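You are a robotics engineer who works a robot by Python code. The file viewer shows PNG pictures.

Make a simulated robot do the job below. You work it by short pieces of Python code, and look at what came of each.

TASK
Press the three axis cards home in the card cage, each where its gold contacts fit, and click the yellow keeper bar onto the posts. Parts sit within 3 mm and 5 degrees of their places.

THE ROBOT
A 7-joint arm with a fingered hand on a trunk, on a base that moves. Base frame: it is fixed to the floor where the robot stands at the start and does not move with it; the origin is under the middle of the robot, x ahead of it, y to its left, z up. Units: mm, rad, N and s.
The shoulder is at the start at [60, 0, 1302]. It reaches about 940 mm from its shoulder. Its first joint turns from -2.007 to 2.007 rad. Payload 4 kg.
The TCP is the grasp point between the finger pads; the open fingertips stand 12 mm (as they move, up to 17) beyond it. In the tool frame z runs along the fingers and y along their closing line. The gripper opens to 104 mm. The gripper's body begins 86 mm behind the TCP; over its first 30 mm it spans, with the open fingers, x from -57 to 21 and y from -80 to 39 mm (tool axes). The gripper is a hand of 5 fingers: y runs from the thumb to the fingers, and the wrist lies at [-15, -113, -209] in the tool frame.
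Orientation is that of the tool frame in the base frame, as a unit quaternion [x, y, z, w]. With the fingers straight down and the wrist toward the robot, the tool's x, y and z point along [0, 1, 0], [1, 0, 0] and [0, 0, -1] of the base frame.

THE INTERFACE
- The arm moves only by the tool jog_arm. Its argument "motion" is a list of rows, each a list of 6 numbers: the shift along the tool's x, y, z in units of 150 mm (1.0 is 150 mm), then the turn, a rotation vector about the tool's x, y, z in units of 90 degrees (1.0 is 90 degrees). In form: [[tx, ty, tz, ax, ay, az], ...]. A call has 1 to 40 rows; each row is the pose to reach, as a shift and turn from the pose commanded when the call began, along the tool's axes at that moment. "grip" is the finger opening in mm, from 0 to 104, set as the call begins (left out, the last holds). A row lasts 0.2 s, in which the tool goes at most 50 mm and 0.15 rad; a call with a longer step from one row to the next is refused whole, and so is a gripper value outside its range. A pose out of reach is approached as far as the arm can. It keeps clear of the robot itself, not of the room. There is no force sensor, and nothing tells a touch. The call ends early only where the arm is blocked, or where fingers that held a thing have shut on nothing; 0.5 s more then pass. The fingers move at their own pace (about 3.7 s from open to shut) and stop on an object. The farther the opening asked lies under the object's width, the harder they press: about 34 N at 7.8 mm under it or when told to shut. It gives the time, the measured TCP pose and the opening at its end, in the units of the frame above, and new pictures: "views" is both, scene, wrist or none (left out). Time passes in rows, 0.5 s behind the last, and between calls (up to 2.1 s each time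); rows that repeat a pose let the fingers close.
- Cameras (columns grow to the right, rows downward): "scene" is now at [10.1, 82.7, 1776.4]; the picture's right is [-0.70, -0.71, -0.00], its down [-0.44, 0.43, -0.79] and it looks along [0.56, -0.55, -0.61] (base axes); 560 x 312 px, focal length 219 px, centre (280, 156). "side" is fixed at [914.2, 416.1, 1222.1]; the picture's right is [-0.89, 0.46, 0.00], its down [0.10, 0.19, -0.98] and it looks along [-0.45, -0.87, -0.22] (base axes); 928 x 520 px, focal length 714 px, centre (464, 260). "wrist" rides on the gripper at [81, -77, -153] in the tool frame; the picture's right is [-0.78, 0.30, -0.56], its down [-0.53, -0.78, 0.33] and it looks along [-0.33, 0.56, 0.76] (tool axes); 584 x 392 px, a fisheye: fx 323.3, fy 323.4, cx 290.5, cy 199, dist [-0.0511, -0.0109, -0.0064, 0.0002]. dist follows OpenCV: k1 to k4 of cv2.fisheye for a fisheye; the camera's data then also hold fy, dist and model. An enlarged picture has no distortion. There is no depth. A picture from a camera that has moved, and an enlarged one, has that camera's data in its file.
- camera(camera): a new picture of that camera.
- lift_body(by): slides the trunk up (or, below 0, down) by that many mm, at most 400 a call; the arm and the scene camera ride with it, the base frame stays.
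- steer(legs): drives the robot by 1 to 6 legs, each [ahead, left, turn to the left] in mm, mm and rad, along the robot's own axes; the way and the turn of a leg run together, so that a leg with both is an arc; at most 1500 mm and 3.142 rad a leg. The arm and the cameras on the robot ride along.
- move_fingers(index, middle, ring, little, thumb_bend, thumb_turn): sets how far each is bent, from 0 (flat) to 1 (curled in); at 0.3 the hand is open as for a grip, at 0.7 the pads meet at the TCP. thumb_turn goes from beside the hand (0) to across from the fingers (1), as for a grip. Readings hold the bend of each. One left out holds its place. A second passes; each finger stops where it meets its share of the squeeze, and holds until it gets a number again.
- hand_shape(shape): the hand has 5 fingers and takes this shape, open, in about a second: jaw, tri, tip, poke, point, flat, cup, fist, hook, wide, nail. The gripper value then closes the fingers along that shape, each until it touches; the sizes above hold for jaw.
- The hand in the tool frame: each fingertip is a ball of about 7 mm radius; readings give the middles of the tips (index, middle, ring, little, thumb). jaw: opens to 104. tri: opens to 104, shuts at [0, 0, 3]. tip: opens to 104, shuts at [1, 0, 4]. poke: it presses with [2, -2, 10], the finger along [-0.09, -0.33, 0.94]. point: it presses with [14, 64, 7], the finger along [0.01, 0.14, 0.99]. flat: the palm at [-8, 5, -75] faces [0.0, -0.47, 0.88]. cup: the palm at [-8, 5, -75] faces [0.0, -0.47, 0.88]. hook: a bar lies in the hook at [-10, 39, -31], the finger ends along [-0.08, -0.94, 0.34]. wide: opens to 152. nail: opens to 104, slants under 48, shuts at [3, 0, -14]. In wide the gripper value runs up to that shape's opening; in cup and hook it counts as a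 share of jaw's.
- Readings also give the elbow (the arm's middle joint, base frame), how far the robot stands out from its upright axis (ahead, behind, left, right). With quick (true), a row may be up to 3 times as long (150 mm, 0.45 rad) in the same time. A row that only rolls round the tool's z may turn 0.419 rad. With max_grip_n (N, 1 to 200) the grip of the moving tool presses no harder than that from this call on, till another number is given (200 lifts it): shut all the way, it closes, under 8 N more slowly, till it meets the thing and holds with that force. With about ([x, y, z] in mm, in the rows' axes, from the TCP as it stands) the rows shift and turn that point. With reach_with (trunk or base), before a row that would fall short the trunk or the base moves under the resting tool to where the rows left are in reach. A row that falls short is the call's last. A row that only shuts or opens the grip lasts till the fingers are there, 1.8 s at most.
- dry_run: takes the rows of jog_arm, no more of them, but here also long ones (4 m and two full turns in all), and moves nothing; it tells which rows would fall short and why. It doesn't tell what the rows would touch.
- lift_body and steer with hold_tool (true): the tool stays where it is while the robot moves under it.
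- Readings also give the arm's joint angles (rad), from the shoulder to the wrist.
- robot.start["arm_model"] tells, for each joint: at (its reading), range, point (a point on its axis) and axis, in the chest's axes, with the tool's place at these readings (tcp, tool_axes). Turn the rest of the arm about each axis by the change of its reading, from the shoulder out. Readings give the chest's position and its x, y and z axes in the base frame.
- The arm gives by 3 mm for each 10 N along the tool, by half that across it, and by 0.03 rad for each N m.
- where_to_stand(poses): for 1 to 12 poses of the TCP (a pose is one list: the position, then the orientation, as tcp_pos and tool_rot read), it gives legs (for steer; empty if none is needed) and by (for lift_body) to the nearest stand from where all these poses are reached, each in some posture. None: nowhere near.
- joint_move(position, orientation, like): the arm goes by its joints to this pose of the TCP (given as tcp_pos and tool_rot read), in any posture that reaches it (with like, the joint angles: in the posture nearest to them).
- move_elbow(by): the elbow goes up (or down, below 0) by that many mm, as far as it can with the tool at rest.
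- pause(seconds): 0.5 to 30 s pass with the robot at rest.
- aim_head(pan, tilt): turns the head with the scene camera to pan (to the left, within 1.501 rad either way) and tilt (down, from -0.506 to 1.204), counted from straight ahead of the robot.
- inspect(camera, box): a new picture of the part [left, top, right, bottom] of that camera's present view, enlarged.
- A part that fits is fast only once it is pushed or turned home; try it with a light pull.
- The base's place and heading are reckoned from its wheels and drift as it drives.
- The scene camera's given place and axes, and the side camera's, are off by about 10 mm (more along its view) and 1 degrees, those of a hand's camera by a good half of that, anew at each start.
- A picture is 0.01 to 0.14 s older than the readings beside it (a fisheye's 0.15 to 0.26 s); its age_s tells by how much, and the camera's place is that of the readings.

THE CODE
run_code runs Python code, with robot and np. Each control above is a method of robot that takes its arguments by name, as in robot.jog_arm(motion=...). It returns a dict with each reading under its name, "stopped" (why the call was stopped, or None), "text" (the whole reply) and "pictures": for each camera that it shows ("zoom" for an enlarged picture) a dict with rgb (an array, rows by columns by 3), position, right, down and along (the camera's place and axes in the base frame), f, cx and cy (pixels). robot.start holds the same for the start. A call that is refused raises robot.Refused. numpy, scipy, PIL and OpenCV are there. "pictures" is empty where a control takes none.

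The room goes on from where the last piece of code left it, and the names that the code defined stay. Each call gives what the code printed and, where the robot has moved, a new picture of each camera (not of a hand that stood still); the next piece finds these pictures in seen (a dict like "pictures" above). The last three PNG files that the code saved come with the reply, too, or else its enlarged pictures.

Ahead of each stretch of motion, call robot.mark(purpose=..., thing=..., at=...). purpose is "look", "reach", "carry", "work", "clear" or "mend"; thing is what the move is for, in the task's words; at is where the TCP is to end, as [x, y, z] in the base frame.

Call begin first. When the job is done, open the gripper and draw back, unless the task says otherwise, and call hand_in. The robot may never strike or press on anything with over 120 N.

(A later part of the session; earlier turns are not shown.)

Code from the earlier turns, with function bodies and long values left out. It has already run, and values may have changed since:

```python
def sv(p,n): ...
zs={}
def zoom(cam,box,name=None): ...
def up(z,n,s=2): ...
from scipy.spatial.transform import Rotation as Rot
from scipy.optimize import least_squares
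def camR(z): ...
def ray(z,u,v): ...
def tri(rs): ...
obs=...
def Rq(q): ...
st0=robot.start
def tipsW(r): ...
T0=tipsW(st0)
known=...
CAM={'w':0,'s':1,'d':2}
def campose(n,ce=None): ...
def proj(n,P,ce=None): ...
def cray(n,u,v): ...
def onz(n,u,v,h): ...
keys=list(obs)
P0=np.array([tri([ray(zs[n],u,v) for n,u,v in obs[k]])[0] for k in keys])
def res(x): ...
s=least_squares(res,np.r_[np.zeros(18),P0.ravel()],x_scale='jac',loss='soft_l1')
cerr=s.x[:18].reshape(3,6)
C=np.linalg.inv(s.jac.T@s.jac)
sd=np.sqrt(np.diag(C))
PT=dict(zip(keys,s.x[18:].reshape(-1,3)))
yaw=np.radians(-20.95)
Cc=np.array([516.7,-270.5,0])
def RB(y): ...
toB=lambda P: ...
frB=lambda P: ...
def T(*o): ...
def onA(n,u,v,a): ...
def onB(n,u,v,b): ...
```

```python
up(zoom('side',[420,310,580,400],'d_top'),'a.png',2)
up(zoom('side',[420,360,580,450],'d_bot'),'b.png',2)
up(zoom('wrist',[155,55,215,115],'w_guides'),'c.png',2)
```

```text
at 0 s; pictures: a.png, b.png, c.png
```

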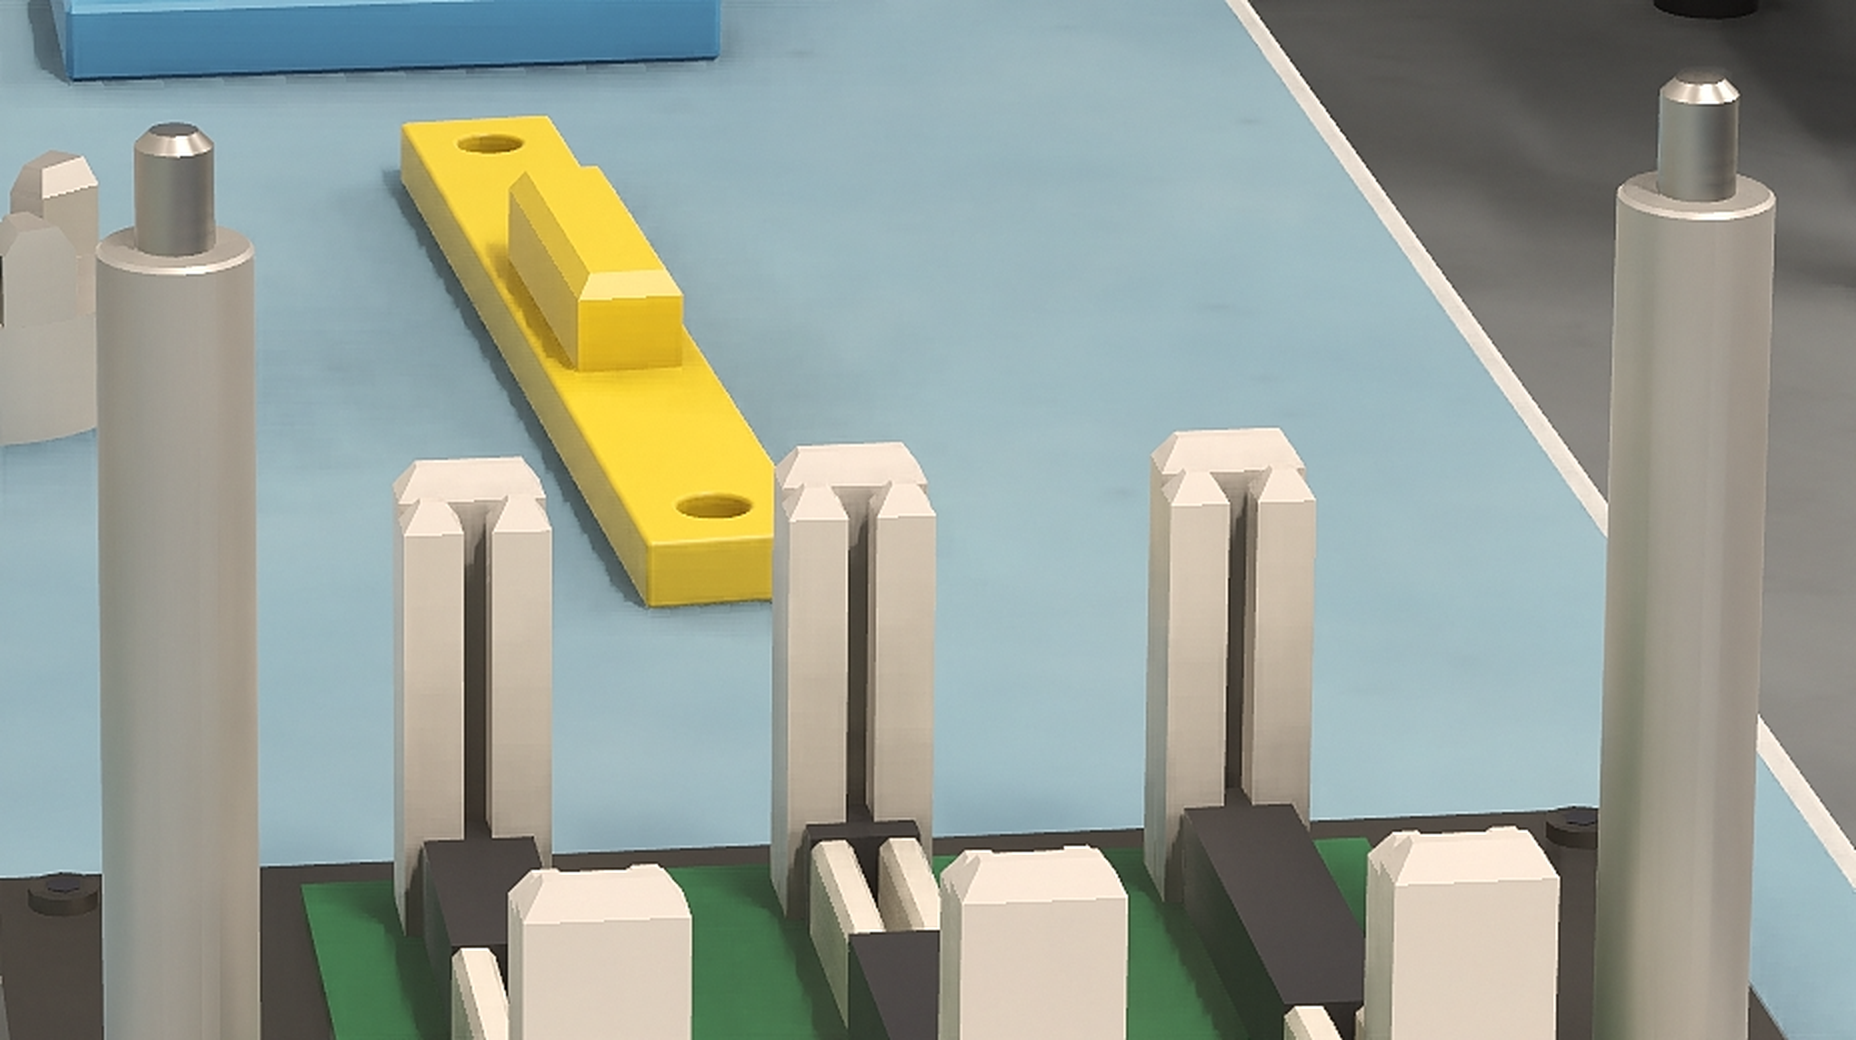

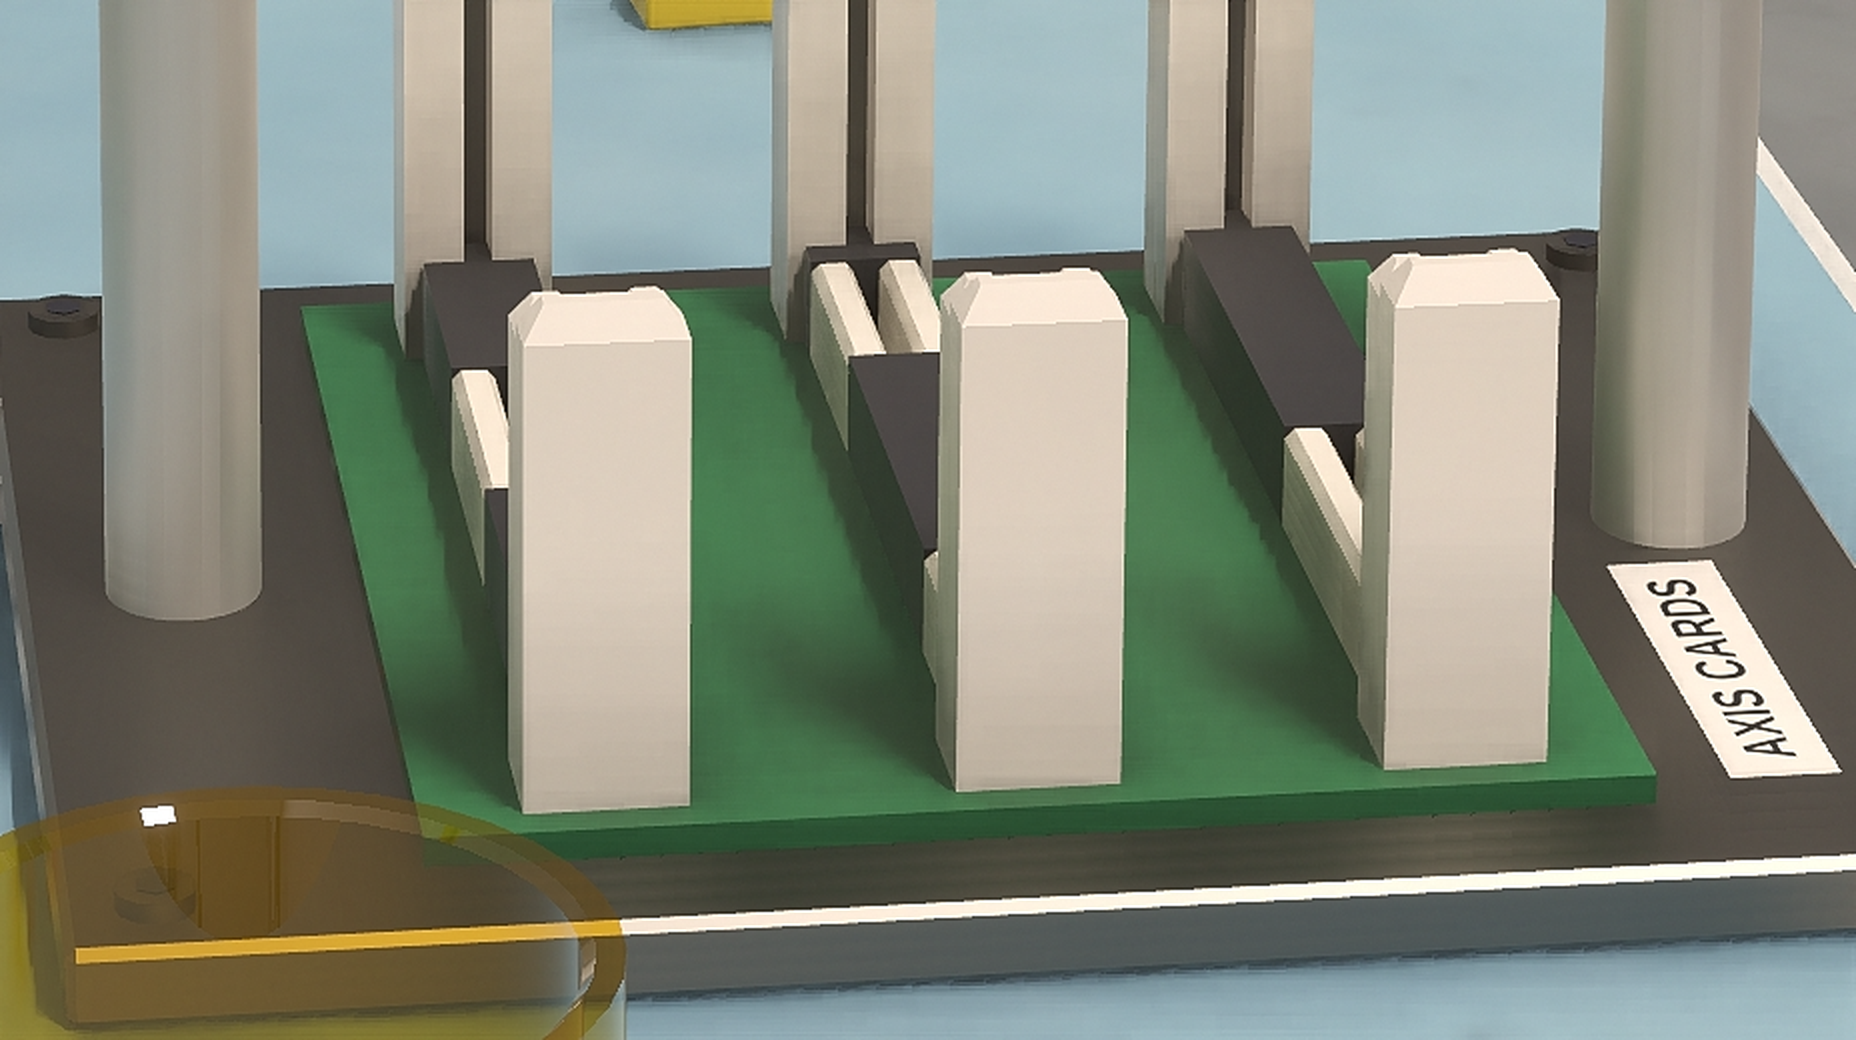

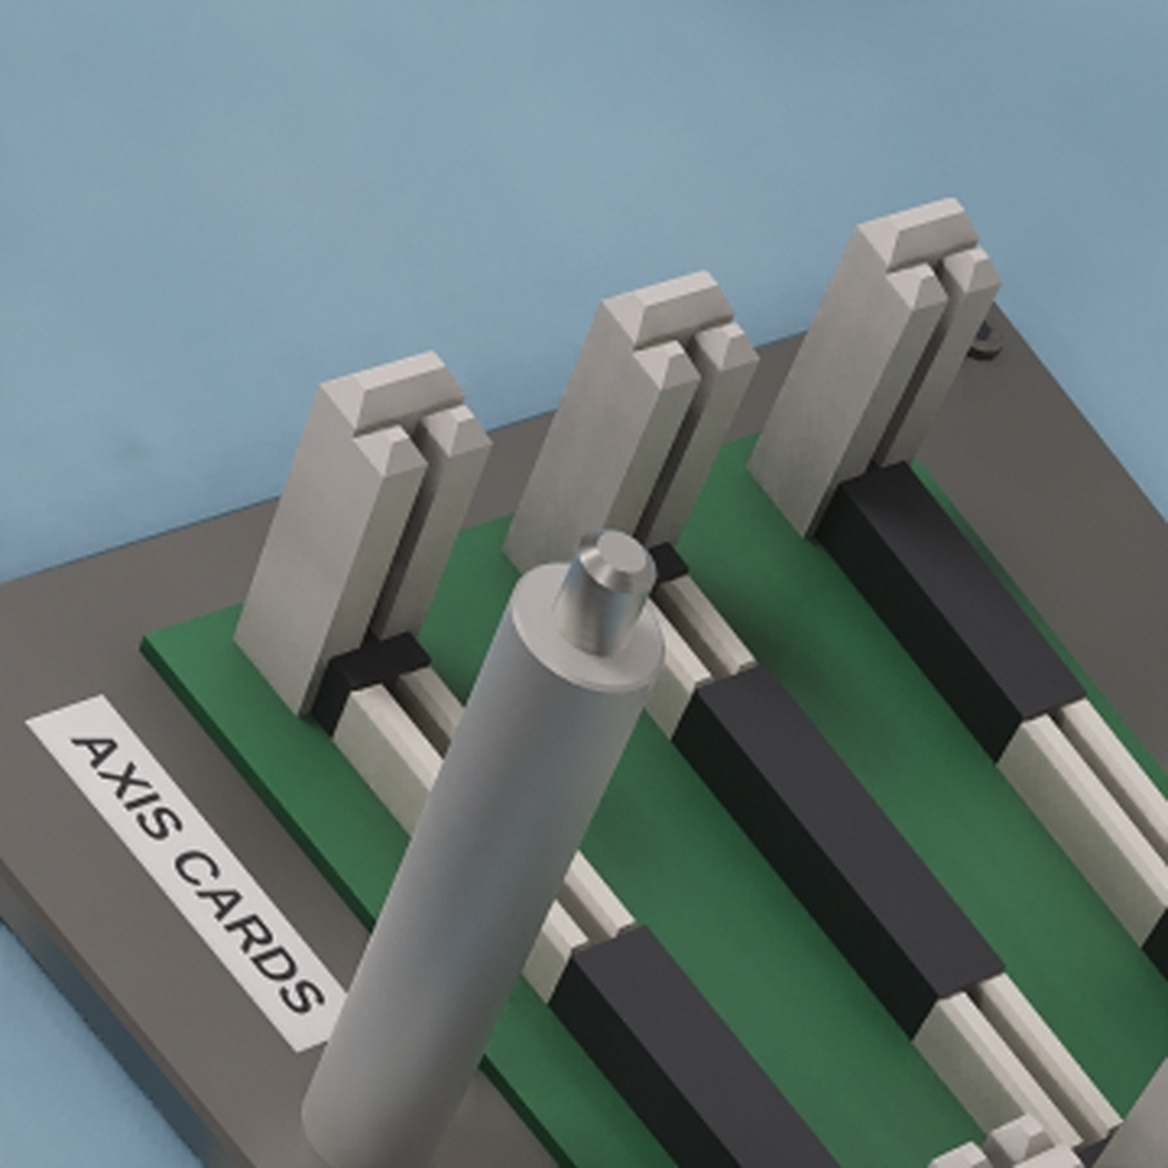

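```python
am=st0['arm_model']; q0=np.array(am['at']); AX=np.array(am['axis']); AX/=np.linalg.norm(AX,axis=1)[:,None]; PP=np.array(am['point']); RG=np.array(am['range'])
def fk(q):
    R=np.eye(3); t=np.zeros(3); el=None
    for i in range(7):
        if i==3: el=R@PP[3]+t
        Ri=Rot.from_rotvec(AX[i]*(q[i]-q0[i])).as_matrix()
        t=t+R@(PP[i]-Ri@PP[i]); R=R@Ri
    return R@np.array(am['tcp'])+t, R@np.array(am['tool_axes']).T, el
RD=np.array([[0,1,0],[1,0,0],[0,0,-1.]])
def Rt(deg): return RB(yaw+np.radians(deg))@RD
def ik(p,R,qs,chest):
    def f(q):
        a,b,_=fk(q); return np.r_[(a+chest-p),200*Rot.from_matrix(b@R.T).as_rotvec(),0.5*(q-qs)]
    s=least_squares(f,np.clip(qs,RG[:,0]+1e-3,RG[:,1]-1e-3),bounds=(RG[:,0],RG[:,1])); return s.x,np.linalg.norm(s.fun[:6])
for ch in ([0,0,1301],[80,-20,1301]):
    print(ch); q=np.array([0.8,0.8,0.4,1.2,0,0.6,-1.5])
    for nm,p,d in [('red',[260,-95,958],0),('near',[-42,15,962],0),('white',[260,39,958],0),('blue',[267,188,958],0),('blue up',[267,188,1070],0),('45',[200,140,1075],45),('90',[120,90,1075],90),('135',[50,40,1075],135),('180',[0,0,1075],180),('180 dn',[0,0,962],180)]:
        q,e=ik(frB(p),Rt(d),q,np.array(ch)); print(nm,q,round(e,2))
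    q=np.array([0.8,0.8,0.4,1.2,0,0.6,-1.5])
    for nm,p,d in [('blue up',[267,188,1070],0),('-45',[200,140,1075],-45),('-90',[120,90,1075],-90),('-135',[50,40,1075],-135),('-180',[0,0,1075],180),('-180 dn',[0,0,962],180)]:
        q,e=ik(frB(p),Rt(d),q,np.array(ch)); print(nm,q,round(e,2))
def pose7(p,R): return [float(v) for v in np.r_[p,Rot.from_matrix(R).as_quat()]]
r=robot.where_to_stand(poses=[pose7(frB(p),Rt(d)) for p,d in [([260,-95,958],0),([267,188,958],0),([267,188,1070],0),([0,0,1075],180),([0,0,955],180),([3,-265,878],4),([0,0,980],90)]])
print(r['text'])
```

```text
[0, 0, 1301]
red [ 0.66  1.75  0.31  0.03 -0.06  0.72 -0.41] 8.73
near [ 0.85  0.97  0.28  1.92 -0.01 -0.34 -0.39] 0.0
white [ 0.49  1.57  0.14  0.4  -0.07  0.54 -0.12] 0.01
blue [ 0.25  1.65  0.01  0.24 -0.14  0.62  0.2 ] 0.0
blue up [ 0.25  1.38  0.02  0.45 -0.14  0.67  0.2 ] 0.0
45 [ 0.62  1.29  0.59  0.72 -0.05  0.78 -0.95] 0.0
90 [ 0.74  1.37  0.73  0.6  -0.08  1.35 -1.7 ] 0.0
135 [ 0.72  1.39  0.71  0.53 -0.27  1.81 -2.36] 0.0
180 [ 0.74  1.27  0.68  0.82 -0.61  1.86 -3.  ] 0.0
180 dn [ 0.73  1.5   0.73  0.73 -0.74  1.75 -3.  ] 0.0
blue up [ 0.23  1.38 -0.08  0.45 -0.02  0.67  0.16] 0.01
-45 [-0.03  1.25 -0.55  0.81 -0.05  0.8   1.11] 0.0
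-90 [-0.08  1.27 -0.7   0.84  0.03  1.24  1.72] 0.0
-135 [ 0.04  1.29 -0.73  0.8   0.22  1.63  2.23] 0.0
-180 [ 0.22  1.28 -0.71  0.82  0.49  1.83  2.76] 0.0
-180 dn [ 0.26  1.49 -0.67  0.73  0.55  1.71  2.81] 0.0
[80, -20, 1301]
red [ 0.76  1.36  0.13  0.84  0.34  0.35 -0.69] 0.0
near [ 1.12  0.97  0.43  2.16  0.02 -0.5  -0.61] 0.0
white [ 0.54  1.28  0.09  1.04  0.09  0.19 -0.26] 0.0
blue [ 0.16  1.3  -0.17  1.    0.17  0.21  0.06] 0.0
blue up [ 0.15  1.07 -0.19  1.08  0.16  0.36  0.05] 0.0
45 [ 0.76  1.07  0.55  1.22  0.1   0.54 -1.06] 0.0
90 [ 0.94  1.15  0.72  1.14 -0.01  1.11 -1.75] 0.0
135 [ 0.94  1.17  0.73  1.1  -0.25  1.55 -2.33] 0.0
180 [ 0.93  1.1   0.74  1.28 -0.6   1.67 -2.9 ] 0.0
180 dn [ 0.89  1.32  0.67  1.21 -0.69  1.52 -2.9 ] 0.0
blue up [ 0.1   1.09 -0.29  1.08  0.36  0.37 -0.08] 0.01
-45 [-0.31  1.17 -0.89  1.28  0.4   0.59  0.85] 0.0
-90 [-0.39  1.27 -1.09  1.3   0.43  1.06  1.48] 0.0
-135 [-0.26  1.3  -1.13  1.28  0.54  1.47  1.97] 0.0
-180 [-0.05  1.3  -1.14  1.28  0.75  1.75  2.44] 0.0
-180 dn [-0.01  1.49 -1.03  1.21  0.86  1.61  2.49] 0.0
legs: [[150.0, -75.0, 0.0]]
by: 0.0
at 0 s; pictures: scene, wrist, side
```

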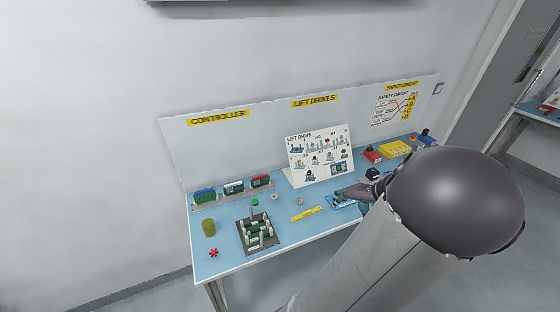

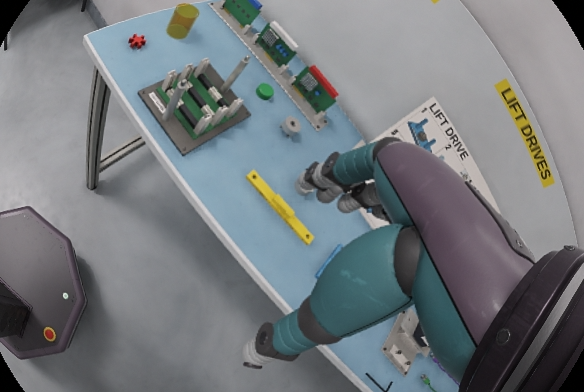

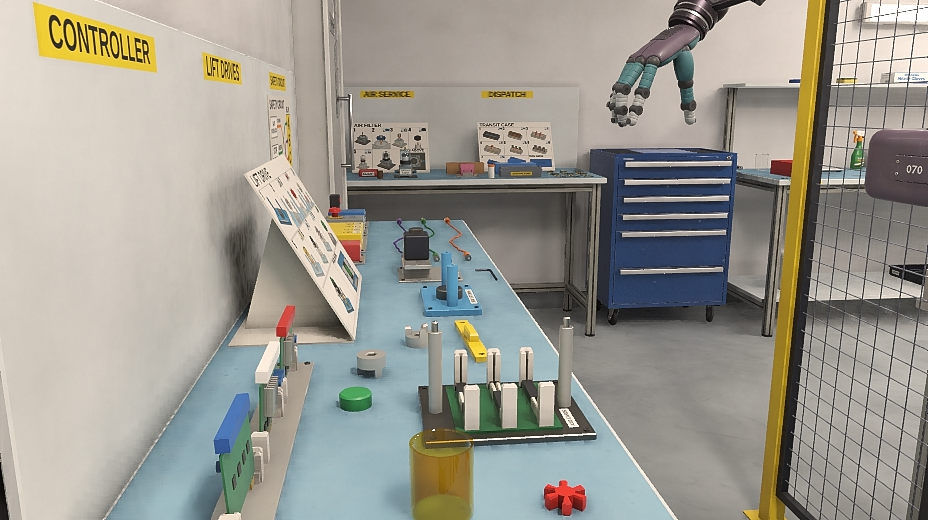

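```python
robot.mark(purpose='reach',thing='red axis card',at=[float(v) for v in frB([260,-94,958])])
r=robot.steer(legs=[[110,-45,0]]); print(r['text'])
r=robot.hand_shape(shape='tri'); print(r['text']); last=r
```

```text
t: 1.7
tcp_pos: [284.0, -445.7, 1202.8]
tool_rot: [0.708, 0.707, 0.0, -0.001]
grip_width: 103.7
shape: jaw
bend: [0.3, 0.3, 0.3, 0.3, 0.3, 0.97]
fingertips: [[6.5, 57.7, 3.5], [-11.1, 59.6, 3.5], [-27.5, 59.3, -0.5], [-42.3, 56.7, -18.7], [-0.1, -59.3, 1.9]]
joint angles: [1.96, 0.436, 0.485, 1.824, 0.553, 0.967, -1.847]
elbow: [112.3, -181.2, 1617.6]
trunk travel left (down, up): [-882.0, 108.0]
robot x, y, heading: [108.6, -40.7, 0.004]
stands out: [276.0, 276.0, 276.0, 468.0]
chest position: [109.7, -45.3, 1301.1]
chest axes: [[1.0, -0.0012, -0.0002], [0.0012, 1.0, 0.0009], [0.0002, -0.0009, 1.0]]
head pan, tilt: [-0.777, 0.66]
t: 2.6
tcp_pos: [283.7, -445.5, 1203.1]
tool_rot: [0.708, 0.707, 0.0, -0.001]
grip_width: 102.0
shape: tri
bend: [0.31, 0.3, 0.92, 0.91, 0.3, 0.97]
fingertips: [[9.6, 58.4, 2.4], [-9.3, 59.0, 4.3], [-25.5, -7.5, -49.6], [-36.7, -8.5, -54.8], [-0.1, -59.3, 1.9]]
joint angles: [1.96, 0.436, 0.485, 1.824, 0.553, 0.967, -1.847]
elbow: [112.3, -181.2, 1617.6]
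trunk travel left (down, up): [-882.0, 108.0]
robot x, y, heading: [108.8, -40.8, 0.004]
stands out: [276.0, 276.0, 276.0, 467.0]
chest position: [109.5, -45.1, 1301.1]
chest axes: [[1.0, -0.0012, 0.0001], [0.0012, 1.0, 0.0007], [-0.0001, -0.0007, 1.0]]
head pan, tilt: [-0.777, 0.66]
at 3 s; pictures: scene, wrist, side
```

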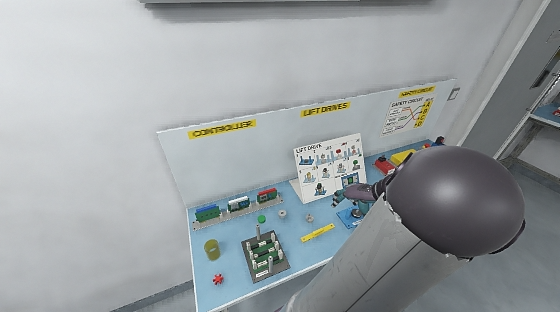

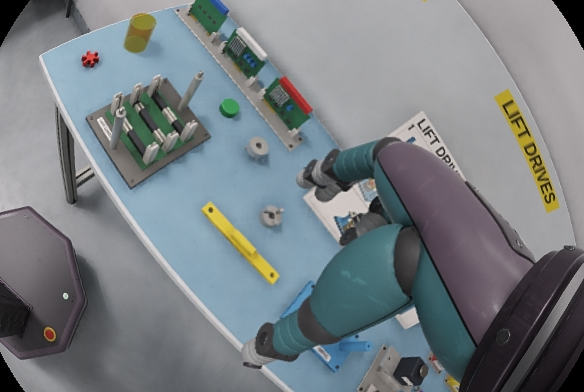

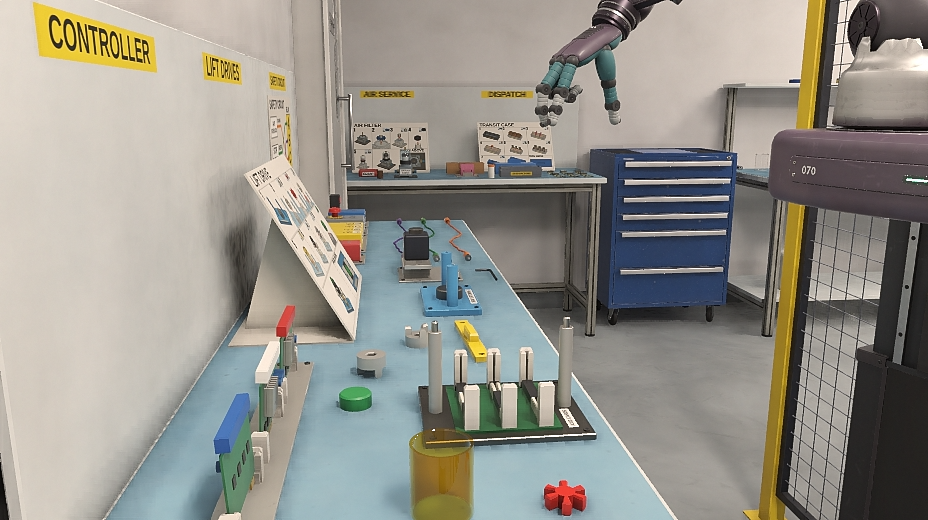

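```python
from scipy.interpolate import PchipInterpolator
rd={}
def zm(cam,box,name,fn=None,s=2):
    z=zoom(cam,box,name); rd[name]=last
    if fn: up(z,fn,s)
    return z
zm('wrist',[80,65,215,195],'w_cage1','a.png')
zm('wrist',[175,0,320,155],'w_rack1','b.png')
zm('side',[500,50,660,140],'d_hand1','c.png')
cmd=[np.array([283.9,-445.4,1202.9]),Rq(last['tool_rot'])]
def rows_of(poses):
    p0,R0=cmd
    return [[float(v) for v in np.r_[R0.T@(p-p0)/150,Rot.from_matrix(R0.T@R).as_rotvec()/(np.pi/2)]] for p,R in poses]
def path(wps,vmax=42,wmax=0.13,blend=30,acc=0.35):
    """wps: list of (p,R[,v]) ; corners rounded, eased ends; v = top step (mm/row) on the leg to that point"""
    P=[cmd[0]]+[np.array(w[0],float) for w in wps]; Rs=[cmd[1]]+[w[1] for w in wps]
    V=[w[2] if len(w)>2 else vmax for w in wps]
    dt=0.05; seq=[]
    for i in range(len(wps)):
        rv=Rot.from_matrix(Rs[i+1]@Rs[i].T).as_rotvec()
        n=max(1,int(np.ceil(max(np.linalg.norm(P[i+1]-P[i])/V[i],np.linalg.norm(rv)/wmax)/dt)))
        for k in range(1,n+1):
            seq.append(np.r_[P[i]+(P[i+1]-P[i])*k/n,(Rot.from_rotvec(rv*k/n).as_matrix()@Rs[i]).ravel()])
    w=int(2.0/dt)
    seq=np.array([np.r_[P[0],Rs[0].ravel()]]*w+seq+[seq[-1]]*(w-1))
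    cs=np.vstack([np.zeros(12),np.cumsum(seq,0)]); sm=(cs[w:]-cs[:-w])/w
    n=int(np.ceil((len(sm)-1)*dt)); out=[]
    for k in range(1,n+1):
        x=sm[int(round(k*(len(sm)-1)/n))]; U,_,Vt=np.linalg.svd(x[3:].reshape(3,3)); out.append((x[:3],U@Vt))
    return out
def rep(r):
    R=Rq(r['tool_rot'])
    print('stopped',r['stopped'],'t',r['t'],'tcpB',toB(r['tcp_pos']),'cmdB',toB(cmd[0]),'roterr deg(B)',np.degrees(Rot.from_matrix(R@cmd[1].T).as_rotvec())@RB(yaw),'grip',r['grip_width'])
    print(' tips',r['fingertips'][0],r['fingertips'][1],r['fingertips'][4],'q',r['joint angles'],'chest',r['chest position'])
def go(poses,**kw):
    global last
    r=robot.jog_arm(motion=rows_of(poses),**kw); cmd[0],cmd[1]=np.array(poses[-1][0]),poses[-1][1]; last=r; rep(r)
    if r['stopped']: print(r['text'])
    return r
def mark(p,t,at): robot.mark(purpose=p,thing=t,at=[round(float(v),1) for v in at])
pl=path([(frB([240,-96,1030]),Rt(0)),(frB([260,-94,992]),Rt(0),25)])
print(len(pl)); print(robot.dry_run(motion=rows_of(pl))['text'])
```

```text
15
every row is in reach
fingertips at the last pose, as now bent (base frame): [[783.0, -462.0, 990.0], [778.0, -479.0, 989.0], [709.0, -470.0, 1043.0], [705.0, -480.0, 1048.0], [671.0, -428.0, 991.0]]
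at 3 s; pictures: scene, wrist, side, a.png, b.png, c.png
```

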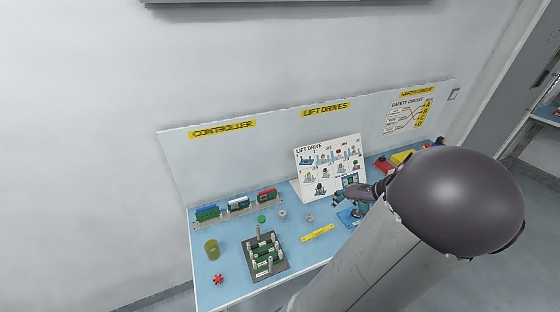

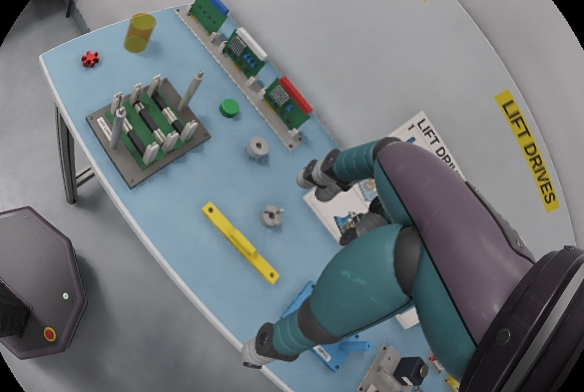

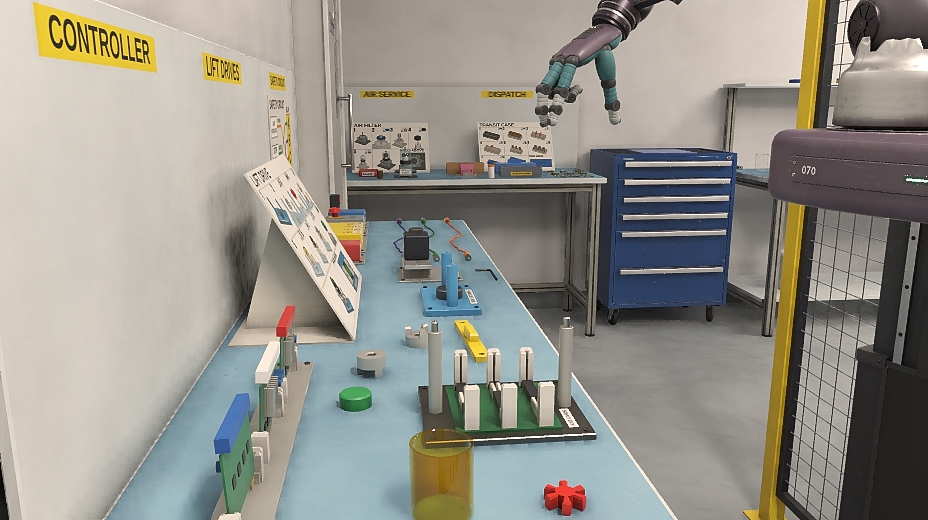

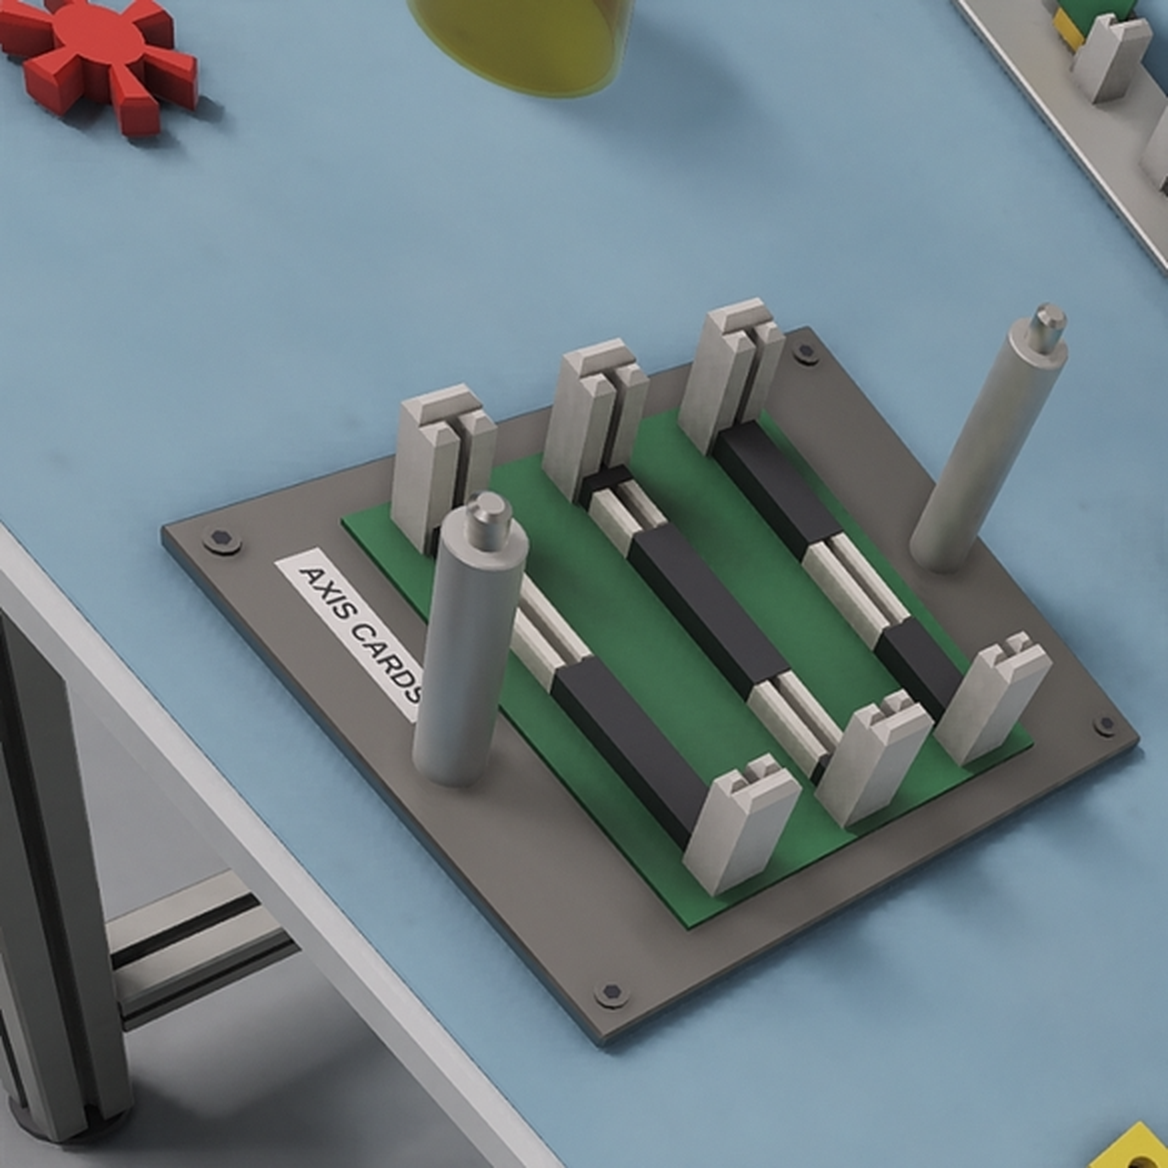

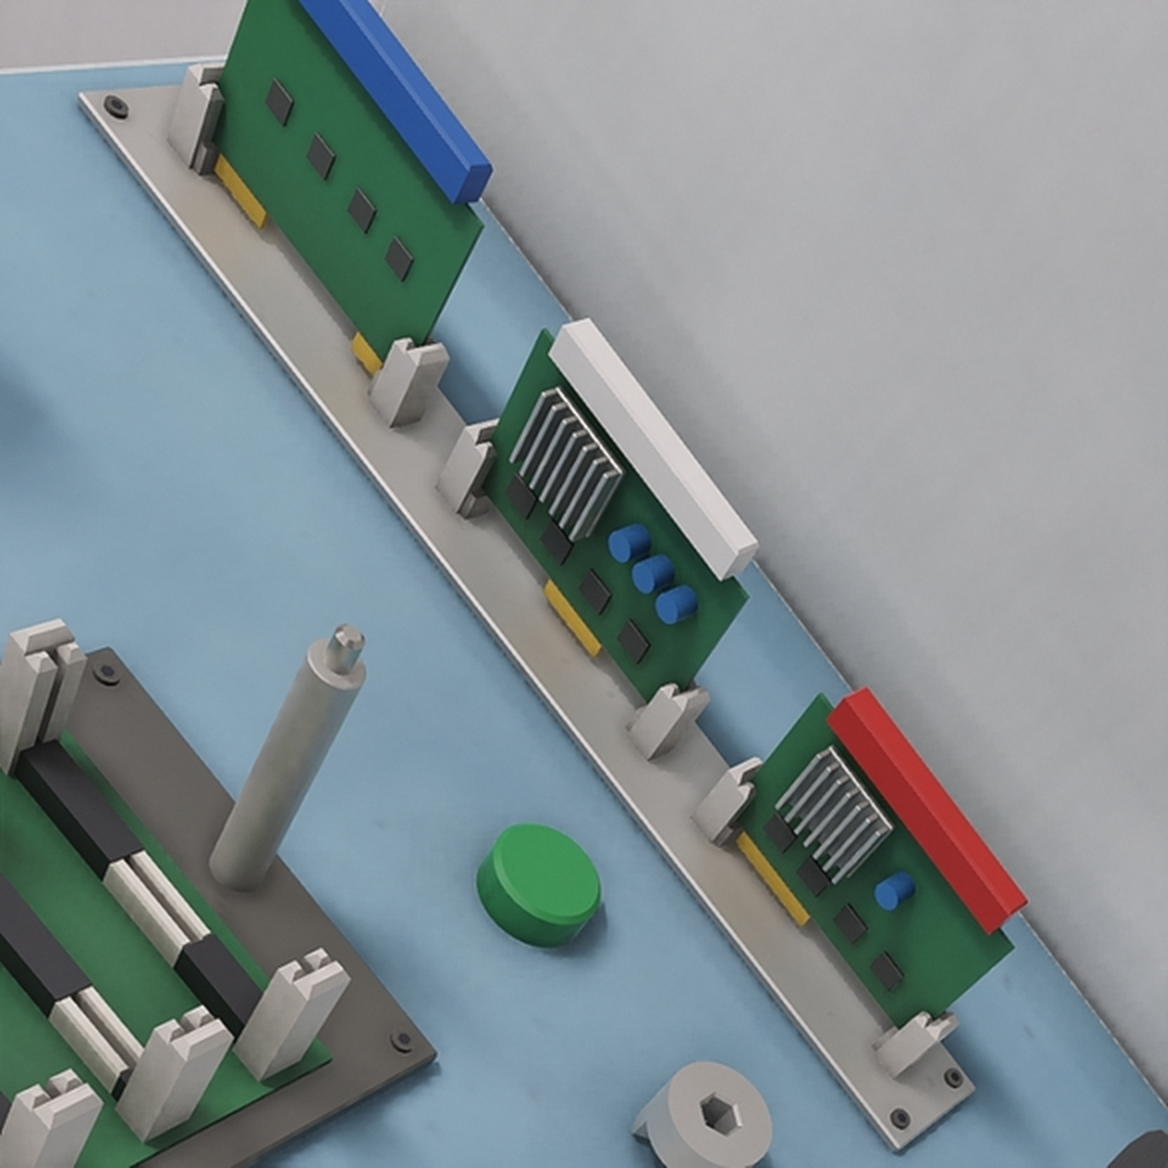

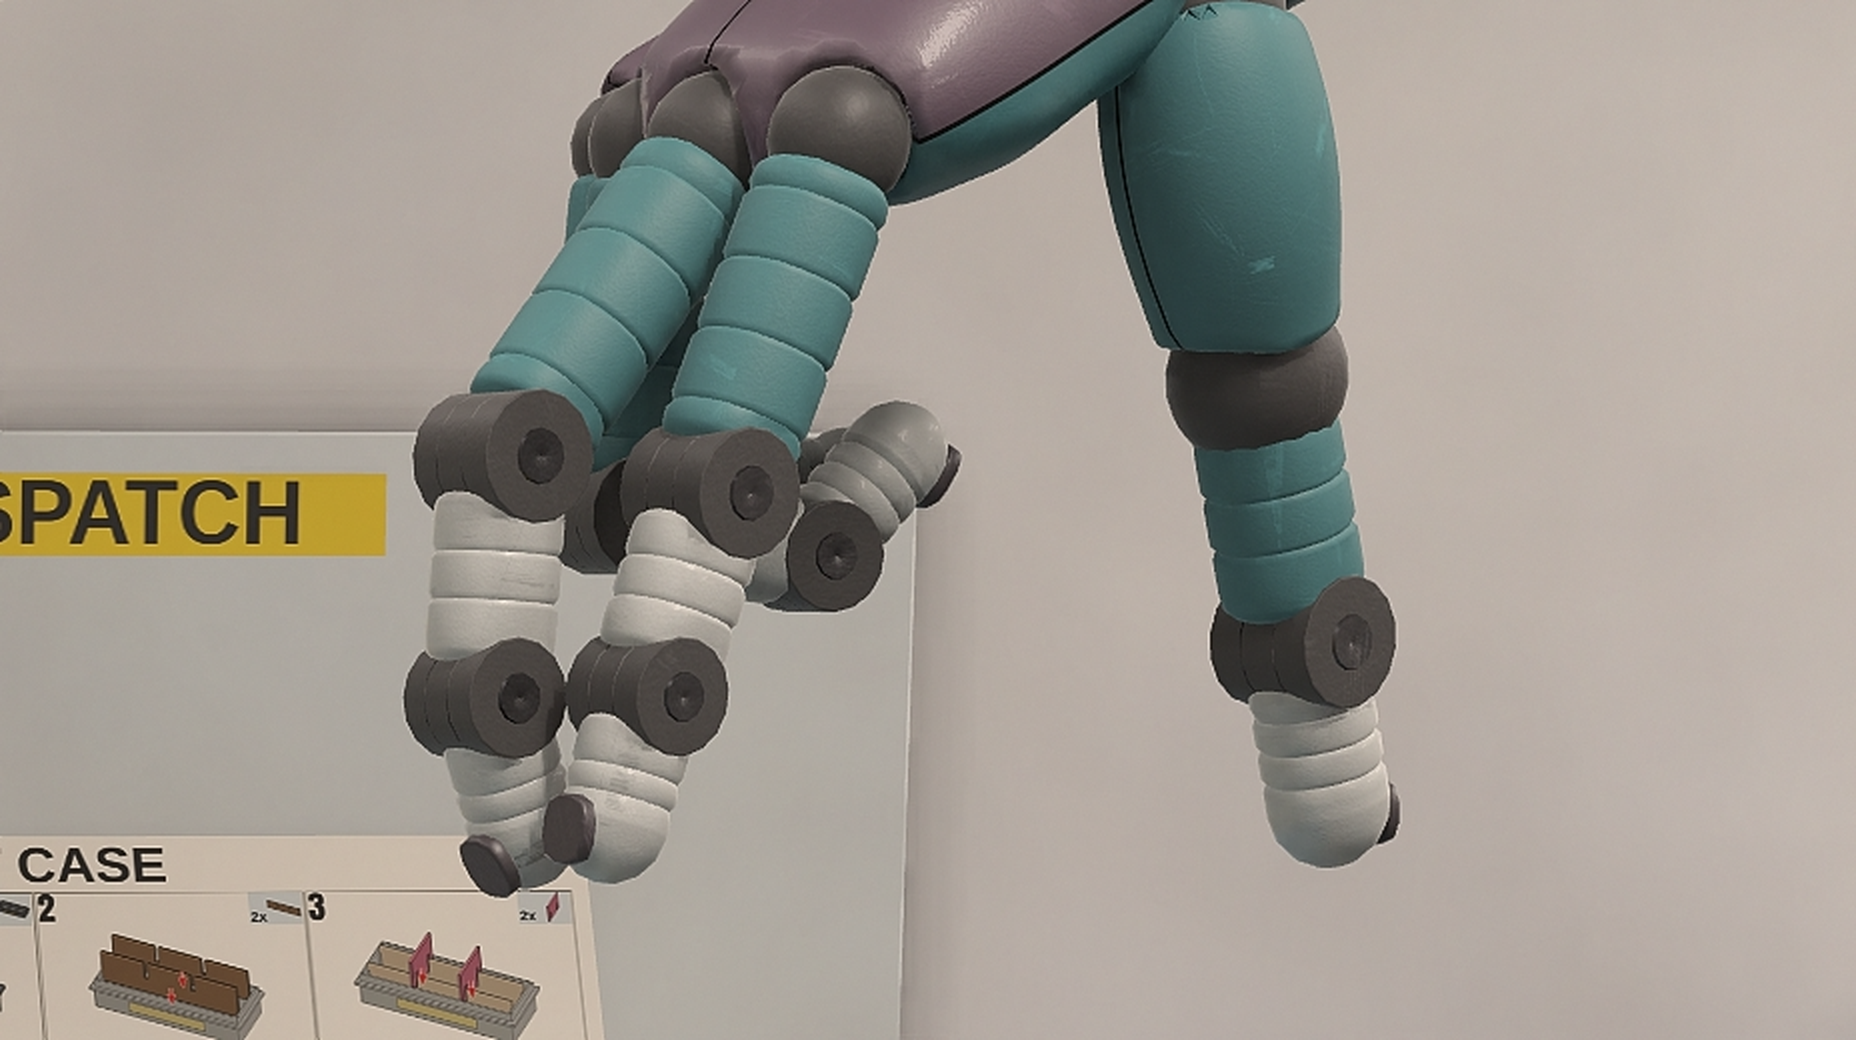

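```python
def ob(k,n,u,v,s=2): obs.setdefault(k,[]).append((n,u/s,v/s))
for k,u,v in [('cNL',222,539),('cNR',611,992),('cFR',1106,724),('cFL',806,351),('pN',489,505),('pF',1050,313)]: ob(k,'w_cage1',u,v)
for k,u,v in [('rNL',116,105),('rNR',900,1118),('rFR',954,1077),('redTNL',847,696),('redTFR',1027,902),('whTNL',565,324),('whTFR',758,542),('blTFR',493,166)]: ob(k,'w_rack1',u,v)
T1=tipsW(last)
known+=[('d_hand1',1327/2,805/2,T1[4],.7),('d_hand1',612/2,828/2,T1[0],.7),('d_hand1',899/2,449/2,T1[2],.7)]
mark('reach','red axis card',frB([260,-94,958]))
r=go(pl,grip=28)
zm('side',[220,230,400,370],'d_red2','a.png')
zm('wrist',[170,150,390,370],'w_red2','b.png')
```

```text
stopped None t 6.9 tcpB [261.23 -91.34 993.8 ] cmdB [260. -94. 992.] roterr deg(B) [-0.12  0.22  0.01] grip 28.2
 tips [8.7, 20.7, 4.4] [-9.2, 20.2, 4.2] [0.2, -21.7, 3.3] q [0.71, 1.171, 0.014, 1.131, 0.712, 0.293, -0.977] chest [111.5, -45.4, 1300.5]
at 7 s; pictures: scene, wrist, side, a.png, b.png
```

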